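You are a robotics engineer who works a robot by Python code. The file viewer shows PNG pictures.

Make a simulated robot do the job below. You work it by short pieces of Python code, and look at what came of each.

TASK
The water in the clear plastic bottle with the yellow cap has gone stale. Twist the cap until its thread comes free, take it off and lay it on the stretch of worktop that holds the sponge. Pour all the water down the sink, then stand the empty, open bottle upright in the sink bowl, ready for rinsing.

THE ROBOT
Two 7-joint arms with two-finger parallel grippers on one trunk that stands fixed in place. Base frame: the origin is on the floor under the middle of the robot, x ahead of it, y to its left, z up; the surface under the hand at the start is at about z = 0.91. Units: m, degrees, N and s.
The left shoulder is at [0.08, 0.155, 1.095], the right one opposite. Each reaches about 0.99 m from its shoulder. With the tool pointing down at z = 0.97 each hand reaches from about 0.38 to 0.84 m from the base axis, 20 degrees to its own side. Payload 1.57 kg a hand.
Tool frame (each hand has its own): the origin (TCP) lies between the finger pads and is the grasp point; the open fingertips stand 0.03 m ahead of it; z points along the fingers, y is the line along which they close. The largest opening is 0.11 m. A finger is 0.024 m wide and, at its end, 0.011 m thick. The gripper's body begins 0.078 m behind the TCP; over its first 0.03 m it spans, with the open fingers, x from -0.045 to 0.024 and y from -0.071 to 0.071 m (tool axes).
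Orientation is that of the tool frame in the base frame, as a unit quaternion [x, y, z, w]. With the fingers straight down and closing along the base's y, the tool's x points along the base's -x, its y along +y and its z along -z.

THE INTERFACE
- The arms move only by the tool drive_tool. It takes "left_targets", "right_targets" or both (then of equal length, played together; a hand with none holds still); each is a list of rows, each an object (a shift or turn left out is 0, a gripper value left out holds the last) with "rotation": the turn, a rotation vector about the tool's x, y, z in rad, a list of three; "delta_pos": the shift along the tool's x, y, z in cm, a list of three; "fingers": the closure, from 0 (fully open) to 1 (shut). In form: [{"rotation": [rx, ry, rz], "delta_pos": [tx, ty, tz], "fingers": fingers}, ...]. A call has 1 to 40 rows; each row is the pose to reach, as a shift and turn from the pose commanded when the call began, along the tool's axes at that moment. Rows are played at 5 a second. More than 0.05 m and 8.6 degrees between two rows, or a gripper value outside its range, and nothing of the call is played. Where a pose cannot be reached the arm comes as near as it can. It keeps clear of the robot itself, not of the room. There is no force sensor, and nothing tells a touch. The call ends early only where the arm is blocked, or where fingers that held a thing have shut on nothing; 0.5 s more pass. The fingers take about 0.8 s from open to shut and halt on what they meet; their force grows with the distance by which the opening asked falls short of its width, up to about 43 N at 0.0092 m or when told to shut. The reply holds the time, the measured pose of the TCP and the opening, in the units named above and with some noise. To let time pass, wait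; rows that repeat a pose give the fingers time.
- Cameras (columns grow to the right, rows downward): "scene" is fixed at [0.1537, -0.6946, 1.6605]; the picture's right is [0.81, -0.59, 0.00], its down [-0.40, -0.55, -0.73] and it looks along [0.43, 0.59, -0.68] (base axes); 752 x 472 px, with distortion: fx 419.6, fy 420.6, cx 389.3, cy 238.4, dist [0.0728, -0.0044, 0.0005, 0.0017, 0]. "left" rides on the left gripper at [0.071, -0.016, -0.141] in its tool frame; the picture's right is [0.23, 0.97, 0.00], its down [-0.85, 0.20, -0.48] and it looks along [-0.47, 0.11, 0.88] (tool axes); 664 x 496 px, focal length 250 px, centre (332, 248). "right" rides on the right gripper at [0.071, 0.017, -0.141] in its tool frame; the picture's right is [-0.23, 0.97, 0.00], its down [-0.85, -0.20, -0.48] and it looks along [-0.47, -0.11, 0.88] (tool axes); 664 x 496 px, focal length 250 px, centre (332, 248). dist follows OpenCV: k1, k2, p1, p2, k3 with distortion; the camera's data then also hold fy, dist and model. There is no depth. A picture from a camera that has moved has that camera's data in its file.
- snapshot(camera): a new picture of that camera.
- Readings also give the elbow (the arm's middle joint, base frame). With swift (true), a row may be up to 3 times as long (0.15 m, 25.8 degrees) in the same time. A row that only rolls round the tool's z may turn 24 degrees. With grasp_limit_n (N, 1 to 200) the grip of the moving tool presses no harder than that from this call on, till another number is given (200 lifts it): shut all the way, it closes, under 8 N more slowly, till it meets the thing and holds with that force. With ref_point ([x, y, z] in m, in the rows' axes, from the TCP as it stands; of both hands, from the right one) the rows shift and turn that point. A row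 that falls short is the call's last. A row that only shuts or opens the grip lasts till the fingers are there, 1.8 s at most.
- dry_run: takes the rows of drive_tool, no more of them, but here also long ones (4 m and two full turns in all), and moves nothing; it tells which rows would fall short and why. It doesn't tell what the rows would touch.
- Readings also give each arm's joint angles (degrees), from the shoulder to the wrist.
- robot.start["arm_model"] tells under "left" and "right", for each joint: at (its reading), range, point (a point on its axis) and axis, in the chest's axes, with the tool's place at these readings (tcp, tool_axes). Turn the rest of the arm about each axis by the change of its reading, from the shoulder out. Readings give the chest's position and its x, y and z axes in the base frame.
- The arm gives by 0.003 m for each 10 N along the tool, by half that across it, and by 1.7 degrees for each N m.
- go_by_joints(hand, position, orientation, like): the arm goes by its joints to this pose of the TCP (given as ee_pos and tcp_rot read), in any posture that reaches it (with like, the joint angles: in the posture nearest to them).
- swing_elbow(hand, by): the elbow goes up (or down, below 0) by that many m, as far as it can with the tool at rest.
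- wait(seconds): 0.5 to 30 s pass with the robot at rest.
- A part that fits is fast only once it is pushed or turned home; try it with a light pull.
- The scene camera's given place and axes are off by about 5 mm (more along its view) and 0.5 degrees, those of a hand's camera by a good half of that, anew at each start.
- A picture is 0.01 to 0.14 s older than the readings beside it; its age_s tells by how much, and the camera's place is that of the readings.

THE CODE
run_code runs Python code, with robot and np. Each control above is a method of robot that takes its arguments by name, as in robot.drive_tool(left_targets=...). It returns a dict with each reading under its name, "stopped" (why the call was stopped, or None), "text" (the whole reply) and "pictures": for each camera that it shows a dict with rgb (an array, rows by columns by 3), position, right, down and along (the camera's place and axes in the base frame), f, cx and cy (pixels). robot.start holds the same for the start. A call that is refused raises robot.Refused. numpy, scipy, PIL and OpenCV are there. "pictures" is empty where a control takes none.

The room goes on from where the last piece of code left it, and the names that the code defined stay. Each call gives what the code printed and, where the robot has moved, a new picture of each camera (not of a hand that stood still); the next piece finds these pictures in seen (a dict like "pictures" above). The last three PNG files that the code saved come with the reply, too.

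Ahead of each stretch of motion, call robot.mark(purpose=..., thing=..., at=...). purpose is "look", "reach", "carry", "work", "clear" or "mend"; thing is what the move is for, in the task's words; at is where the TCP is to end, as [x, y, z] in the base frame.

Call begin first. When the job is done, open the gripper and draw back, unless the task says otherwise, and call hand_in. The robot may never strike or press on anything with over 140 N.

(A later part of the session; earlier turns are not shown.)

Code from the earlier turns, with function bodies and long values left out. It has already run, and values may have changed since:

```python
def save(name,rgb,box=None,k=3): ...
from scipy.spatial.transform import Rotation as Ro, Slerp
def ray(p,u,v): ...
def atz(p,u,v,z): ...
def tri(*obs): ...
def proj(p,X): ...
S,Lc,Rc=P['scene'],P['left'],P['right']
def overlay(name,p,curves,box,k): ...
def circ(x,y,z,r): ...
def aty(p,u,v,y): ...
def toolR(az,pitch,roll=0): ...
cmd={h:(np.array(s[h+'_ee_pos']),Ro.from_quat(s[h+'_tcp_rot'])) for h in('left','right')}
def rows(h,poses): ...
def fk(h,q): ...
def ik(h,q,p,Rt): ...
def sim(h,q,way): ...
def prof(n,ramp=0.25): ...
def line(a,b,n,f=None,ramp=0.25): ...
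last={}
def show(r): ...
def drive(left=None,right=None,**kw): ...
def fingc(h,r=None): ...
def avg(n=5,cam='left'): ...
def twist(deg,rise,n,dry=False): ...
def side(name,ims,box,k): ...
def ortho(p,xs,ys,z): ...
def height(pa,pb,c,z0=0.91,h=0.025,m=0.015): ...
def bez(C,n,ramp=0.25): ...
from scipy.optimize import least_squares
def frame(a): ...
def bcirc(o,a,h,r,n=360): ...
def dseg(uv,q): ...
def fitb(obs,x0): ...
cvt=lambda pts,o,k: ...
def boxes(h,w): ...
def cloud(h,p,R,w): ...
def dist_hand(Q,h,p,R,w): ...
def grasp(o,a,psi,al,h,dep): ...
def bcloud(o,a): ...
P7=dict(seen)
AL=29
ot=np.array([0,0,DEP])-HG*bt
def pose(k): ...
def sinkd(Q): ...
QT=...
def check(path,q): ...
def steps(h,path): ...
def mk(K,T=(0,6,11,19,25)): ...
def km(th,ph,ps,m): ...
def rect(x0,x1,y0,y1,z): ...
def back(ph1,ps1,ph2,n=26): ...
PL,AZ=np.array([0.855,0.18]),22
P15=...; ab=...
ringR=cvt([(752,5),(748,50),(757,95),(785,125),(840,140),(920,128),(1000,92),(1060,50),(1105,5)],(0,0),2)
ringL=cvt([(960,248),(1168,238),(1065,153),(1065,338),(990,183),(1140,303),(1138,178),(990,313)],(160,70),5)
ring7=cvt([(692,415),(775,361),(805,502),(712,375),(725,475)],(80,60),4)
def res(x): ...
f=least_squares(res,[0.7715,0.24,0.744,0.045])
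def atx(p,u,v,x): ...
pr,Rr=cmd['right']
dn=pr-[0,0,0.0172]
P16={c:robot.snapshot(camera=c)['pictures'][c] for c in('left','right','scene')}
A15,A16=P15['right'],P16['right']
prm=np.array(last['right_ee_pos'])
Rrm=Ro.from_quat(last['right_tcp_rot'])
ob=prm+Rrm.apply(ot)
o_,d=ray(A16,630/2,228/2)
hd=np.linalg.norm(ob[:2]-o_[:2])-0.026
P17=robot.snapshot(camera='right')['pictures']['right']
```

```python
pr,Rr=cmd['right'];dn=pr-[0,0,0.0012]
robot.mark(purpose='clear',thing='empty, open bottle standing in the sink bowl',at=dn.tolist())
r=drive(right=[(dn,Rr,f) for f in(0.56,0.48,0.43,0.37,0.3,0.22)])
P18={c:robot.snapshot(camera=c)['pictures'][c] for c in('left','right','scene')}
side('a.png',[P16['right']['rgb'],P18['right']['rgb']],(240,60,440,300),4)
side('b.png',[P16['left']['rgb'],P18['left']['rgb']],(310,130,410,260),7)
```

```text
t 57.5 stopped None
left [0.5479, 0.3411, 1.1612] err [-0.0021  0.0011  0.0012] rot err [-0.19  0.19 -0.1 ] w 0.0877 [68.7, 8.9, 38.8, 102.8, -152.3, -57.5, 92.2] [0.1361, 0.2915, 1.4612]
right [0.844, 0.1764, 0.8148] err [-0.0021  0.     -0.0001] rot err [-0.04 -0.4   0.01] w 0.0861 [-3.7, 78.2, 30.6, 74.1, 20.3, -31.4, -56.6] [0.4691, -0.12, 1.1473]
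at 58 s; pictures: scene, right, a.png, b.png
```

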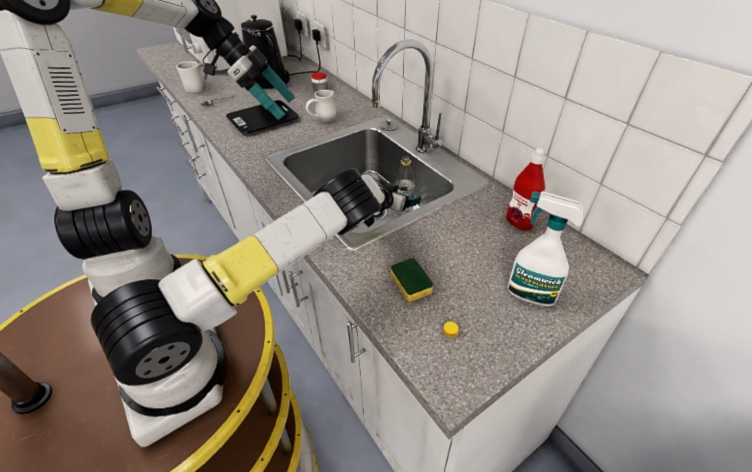

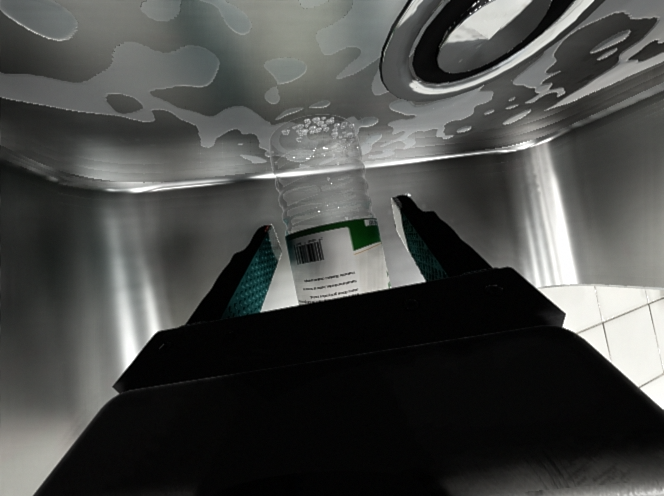

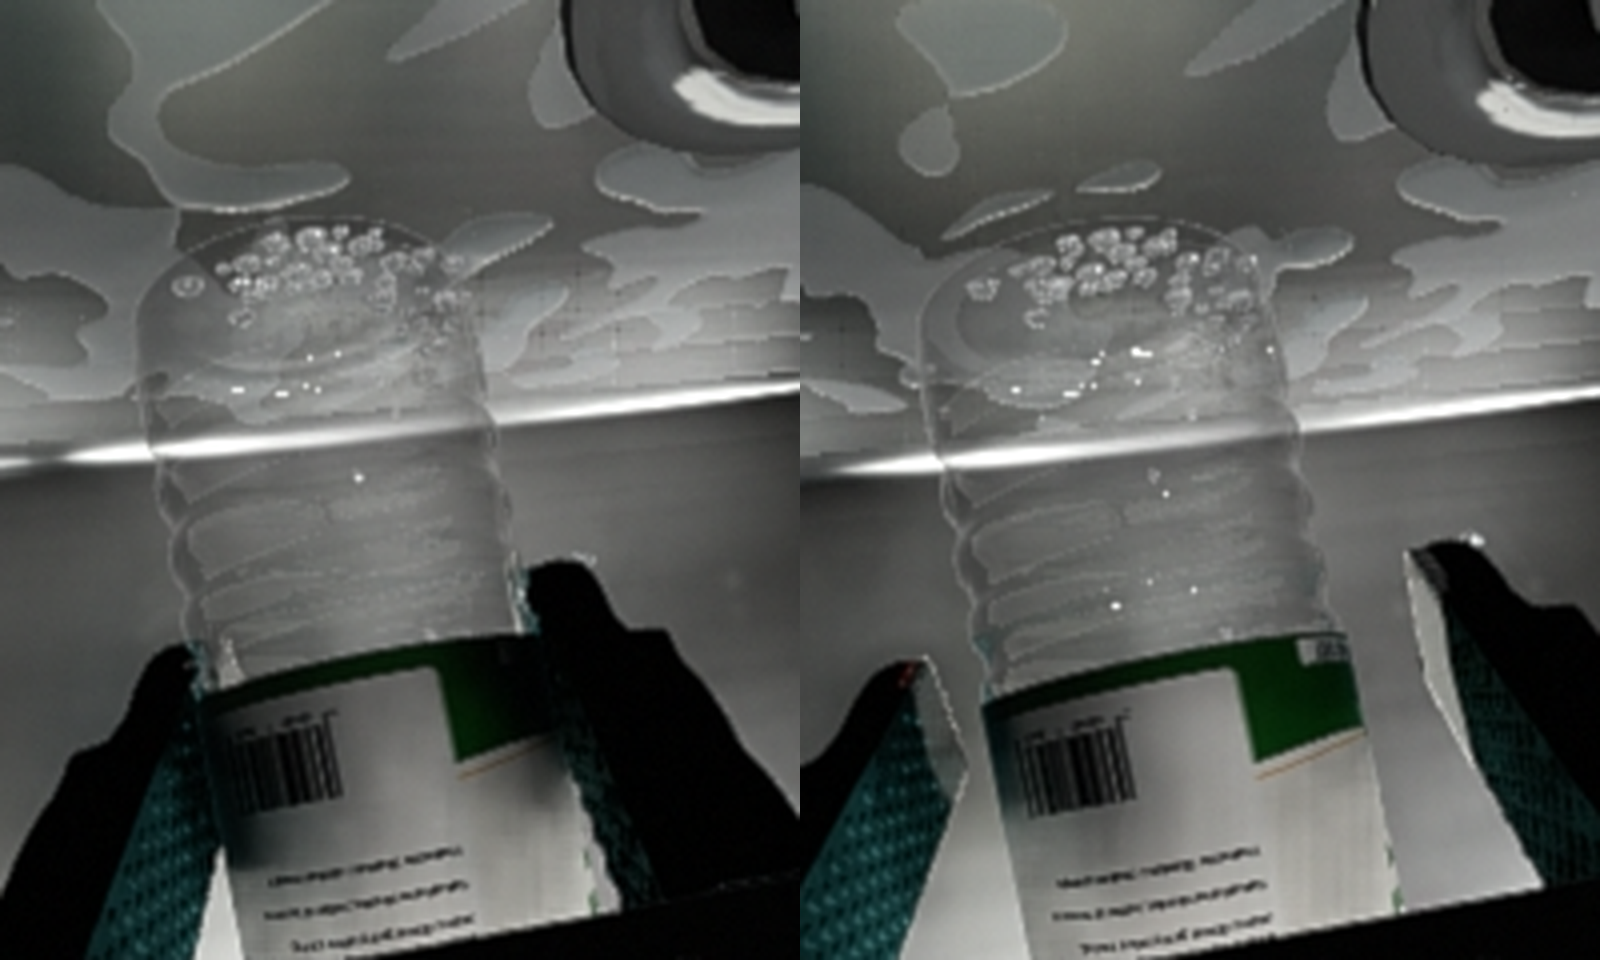

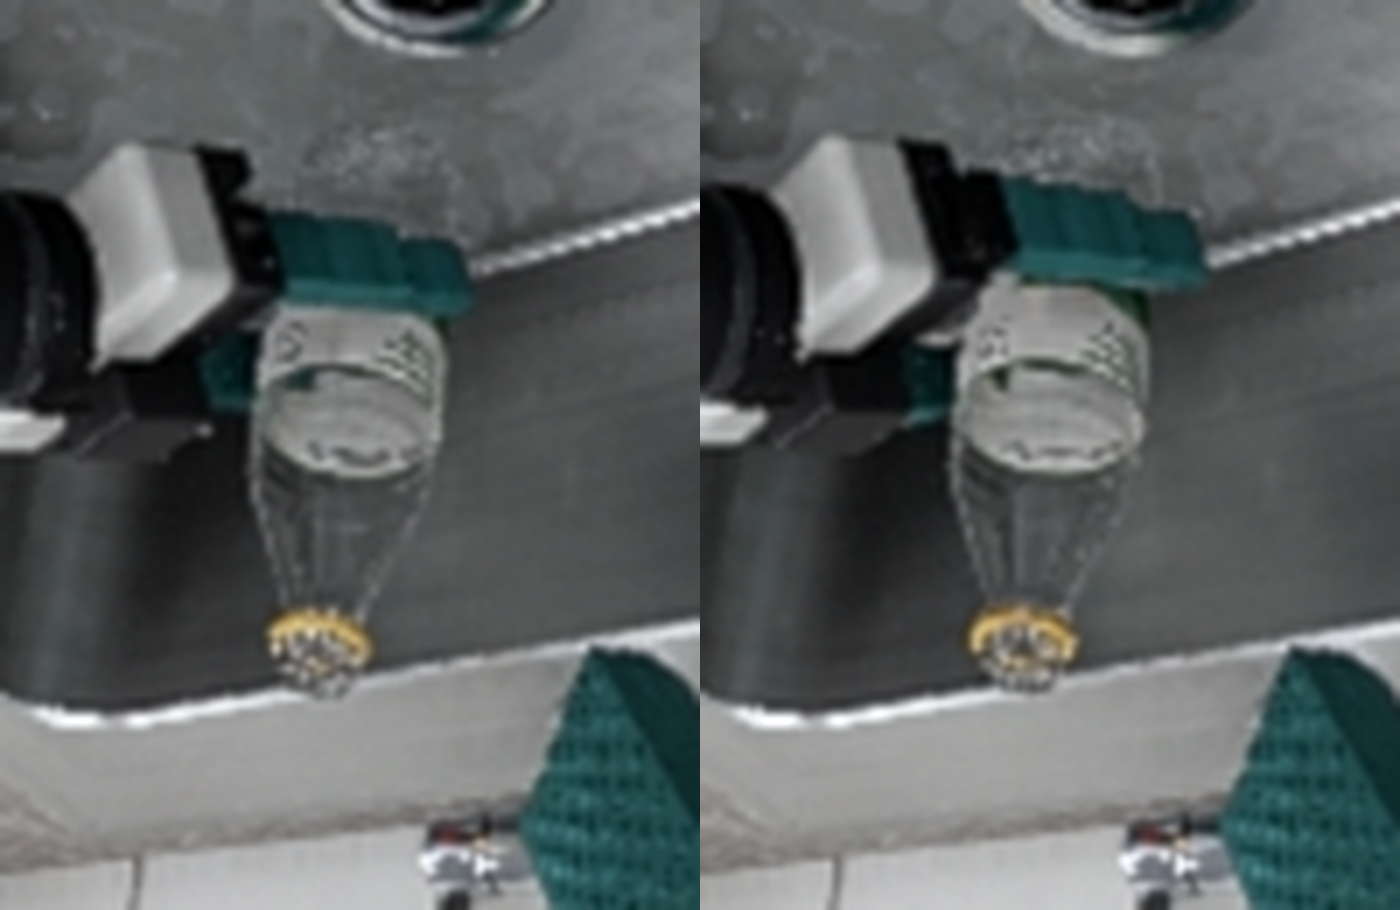

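```python
pr,Rr=cmd['right'];hb=-np.array([np.cos(np.radians(AZ)),np.sin(np.radians(AZ)),0]);U=np.array([0,0,1.])
end=pr+0.16*hb+0.26*U
X,t=bez([pr,pr+0.045*hb+0.055*U,pr+0.07*hb+0.2*U,end],12,0.3)
Out=[(x,toolR(AZ,AL+12*np.clip((tt-0.2)/0.8,0,1)),0.22 if i<5 else 0) for i,(x,tt) in enumerate(zip(X,t))]
check(Out,last['right_joint angles'])
QB=bcloud(np.array([0.855,0.18,0.743]),U)
cb=[dist_hand(QB,'right',x,R,0.088) for x,R,_ in Out];cs=[sinkd(cloud('right',x,R,0.11*(1-f))).min() for x,R,f in Out];ct=[dist_hand(QT,'right',x,R,0.11) for x,R,_ in Out]
d=robot.dry_run(right_targets=rows('right',Out))['text'];print(np.round(cb,3),d,steps('right',Out))
if min(cb)>0.01 and min(cs)>0.018 and min(ct)>0.04 and d=='every row is in reach':
    robot.mark(purpose='clear',thing='empty, open bottle standing in the sink bowl',at=end.tolist())
    r=drive(right=Out)
    PF={c:robot.snapshot(camera=c)['pictures'][c] for c in('left','right','scene')}
    save('a.png',PF['left']['rgb'],None,2)
    side('b.png',[S['rgb'],PF['scene']['rgb']],(330,130,610,380),3)
```

```text
tilt   0 mouth [0.852 0.179 0.958] sink: b 0.001 h 0.020 fa 0.031 tap: b 0.096 h 0.140 L 0.23 [ -4.  78.  30.  73.  21. -31. -57.] [ 0.47 -0.12  1.15] 0.0
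tilt   0 mouth [0.844 0.176 0.97 ] sink: b 0.013 h 0.026 fa 0.037 tap: b 0.102 h 0.139 L 0.22 [ -4.  76.  31.  77.  22. -32. -57.] [ 0.47 -0.12  1.16] 0.0
tilt   0 mouth [0.833 0.171 0.993] sink: b 0.036 h 0.039 fa 0.043 tap: b 0.107 h 0.139 L 0.21 [ -3.  72.  31.  81.  23. -33. -57.] [ 0.46 -0.13  1.19] 0.0
tilt   1 mouth [0.822 0.166 1.025] sink: b 0.067 h 0.039 fa 0.063 tap: b 0.100 h 0.134 L 0.19 [ -3.  67.  31.  86.  27. -33. -58.] [ 0.45 -0.14  1.22] 0.0
tilt   3 mouth [0.812 0.163 1.058] sink: b 0.085 h 0.039 fa 0.095 tap: b 0.076 h 0.129 L 0.18 [ -4.  61.  29.  90.  34. -30. -60.] [ 0.44 -0.14  1.26] 0.0
tilt   5 mouth [0.802 0.159 1.091] sink: b 0.102 h 0.056 fa 0.131 tap: b 0.062 h 0.111 L 0.18 [ -5.  55.  27.  93.  41. -28. -63.] [ 0.42 -0.14  1.3 ] 0.0
tilt   6 mouth [0.791 0.154 1.123] sink: b 0.104 h 0.078 fa 0.168 tap: b 0.059 h 0.103 L 0.17 [ -7.  49.  25.  96.  49. -24. -66.] [ 0.39 -0.14  1.33] 0.0
tilt   8 mouth [0.777 0.148 1.153] sink: b 0.102 h 0.101 fa 0.204 tap: b 0.063 h 0.097 L 0.15 [-10.  43.  21.  98.  58. -20. -71.] [ 0.36 -0.13  1.37] 0.0
tilt  10 mouth [0.76  0.142 1.18 ] sink: b 0.107 h 0.118 fa 0.237 tap: b 0.070 h 0.089 L 0.14 [-14.  37.  16. 101.  69. -17. -79.] [ 0.33 -0.13  1.39] 0.0
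tilt  11 mouth [0.746 0.136 1.197] sink: b 0.113 h 0.131 fa 0.259 tap: b 0.081 h 0.091 L 0.14 [-16.  33.  13. 103.  79. -15. -86.] [ 0.31 -0.13  1.41] 0.0
tilt  12 mouth [0.737 0.132 1.206] sink: b 0.116 h 0.137 fa 0.271 tap: b 0.090 h 0.096 L 0.14 [-17.  31.  13. 105.  85. -14. -91.] [ 0.3  -0.13  1.42] 0.0
tilt  12 mouth [0.733 0.131 1.209] sink: b 0.117 h 0.139 fa 0.274 tap: b 0.093 h 0.099 L 0.14 [-17.  30.  13. 105.  87. -14. -93.] [ 0.3  -0.13  1.42] 0.0
[0.013 0.013 0.013 0.018 0.034 0.048 0.068 0.097 0.129 0.153 0.168 0.172] every row is in reach (np.float64(0.03658593694254119), np.float64(1.77631578947369))
t 60.5 stopped None
left [0.5481, 0.341, 1.1612] err [-0.0019  0.001   0.0012] rot err [-0.19  0.19 -0.1 ] w 0.0877 [68.6, 9.1, 38.8, 102.6, -152.5, -57.5, 92.3] [0.1336, 0.2898, 1.4594]
right [0.6971, 0.1155, 1.075] err [-0.0006 -0.001   0.0001] rot err [ 0.09  0.17 -0.03] w 0.1101 [-15.7, 29.3, 13.9, 106.3, 85.1, -14.6, -92.0] [0.2969, -0.1399, 1.4256]
at 60 s; pictures: scene, right, a.png, b.png
```

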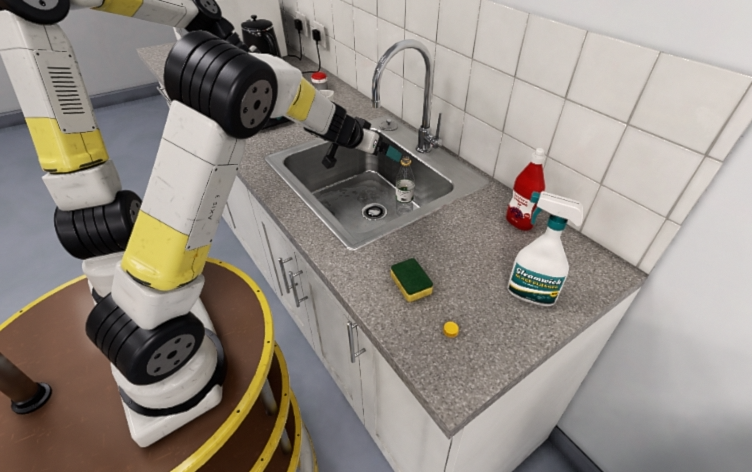

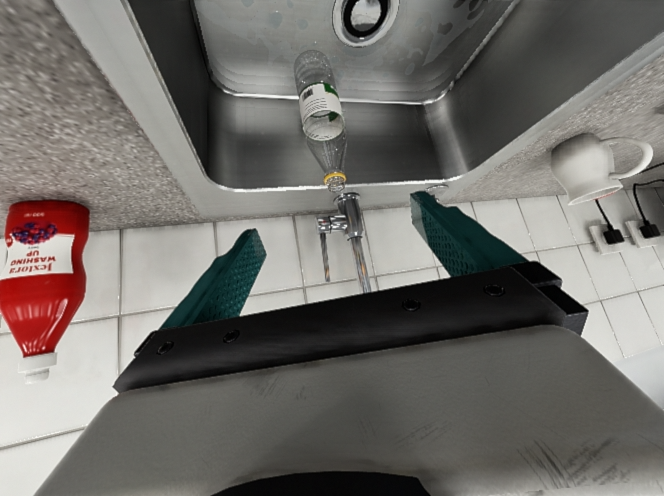

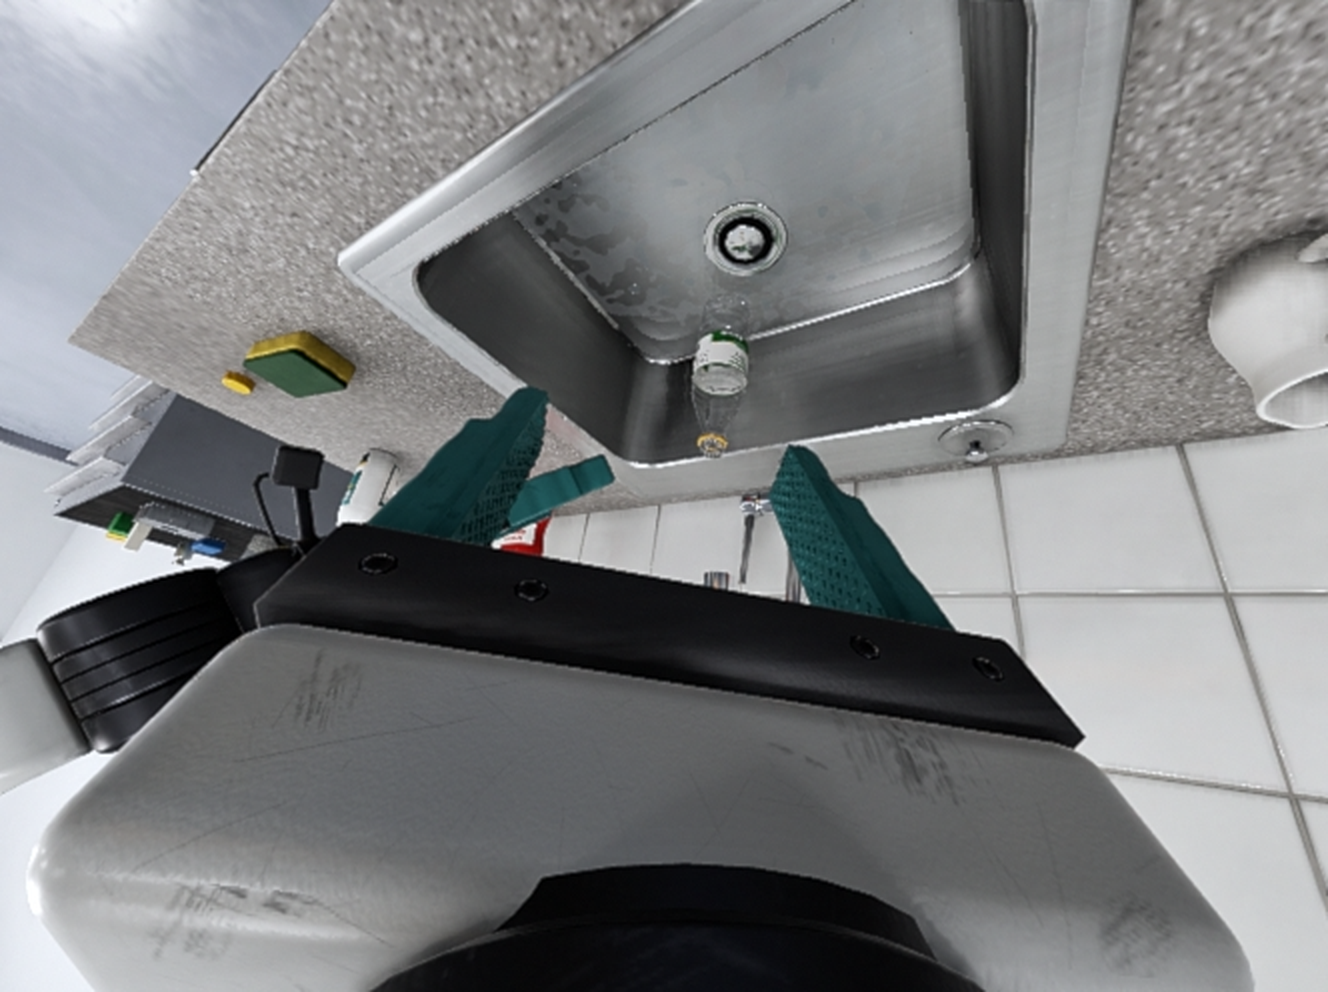

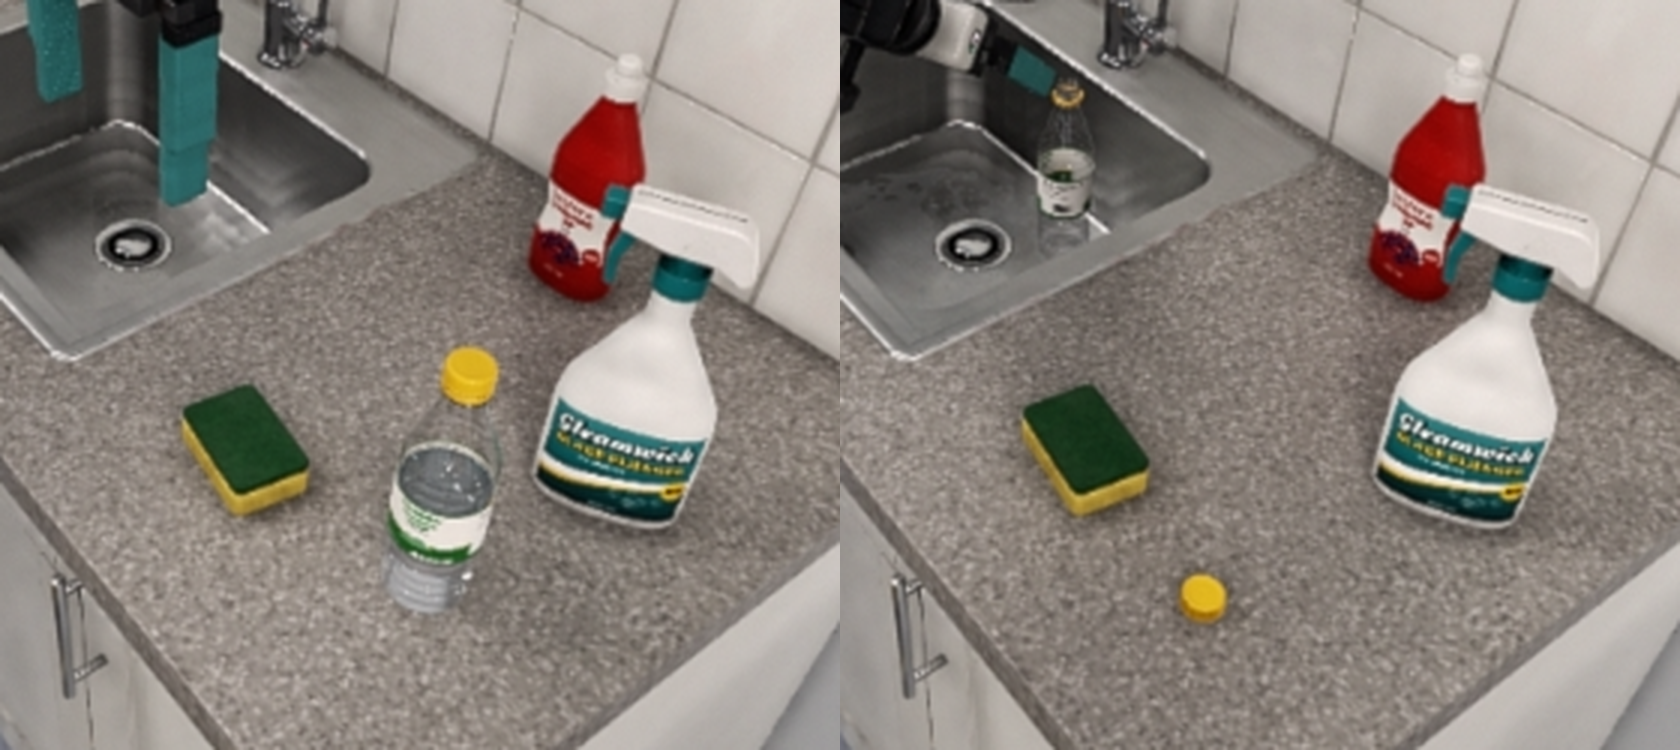

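Request:
hand_in()

```text
Handed in.
```

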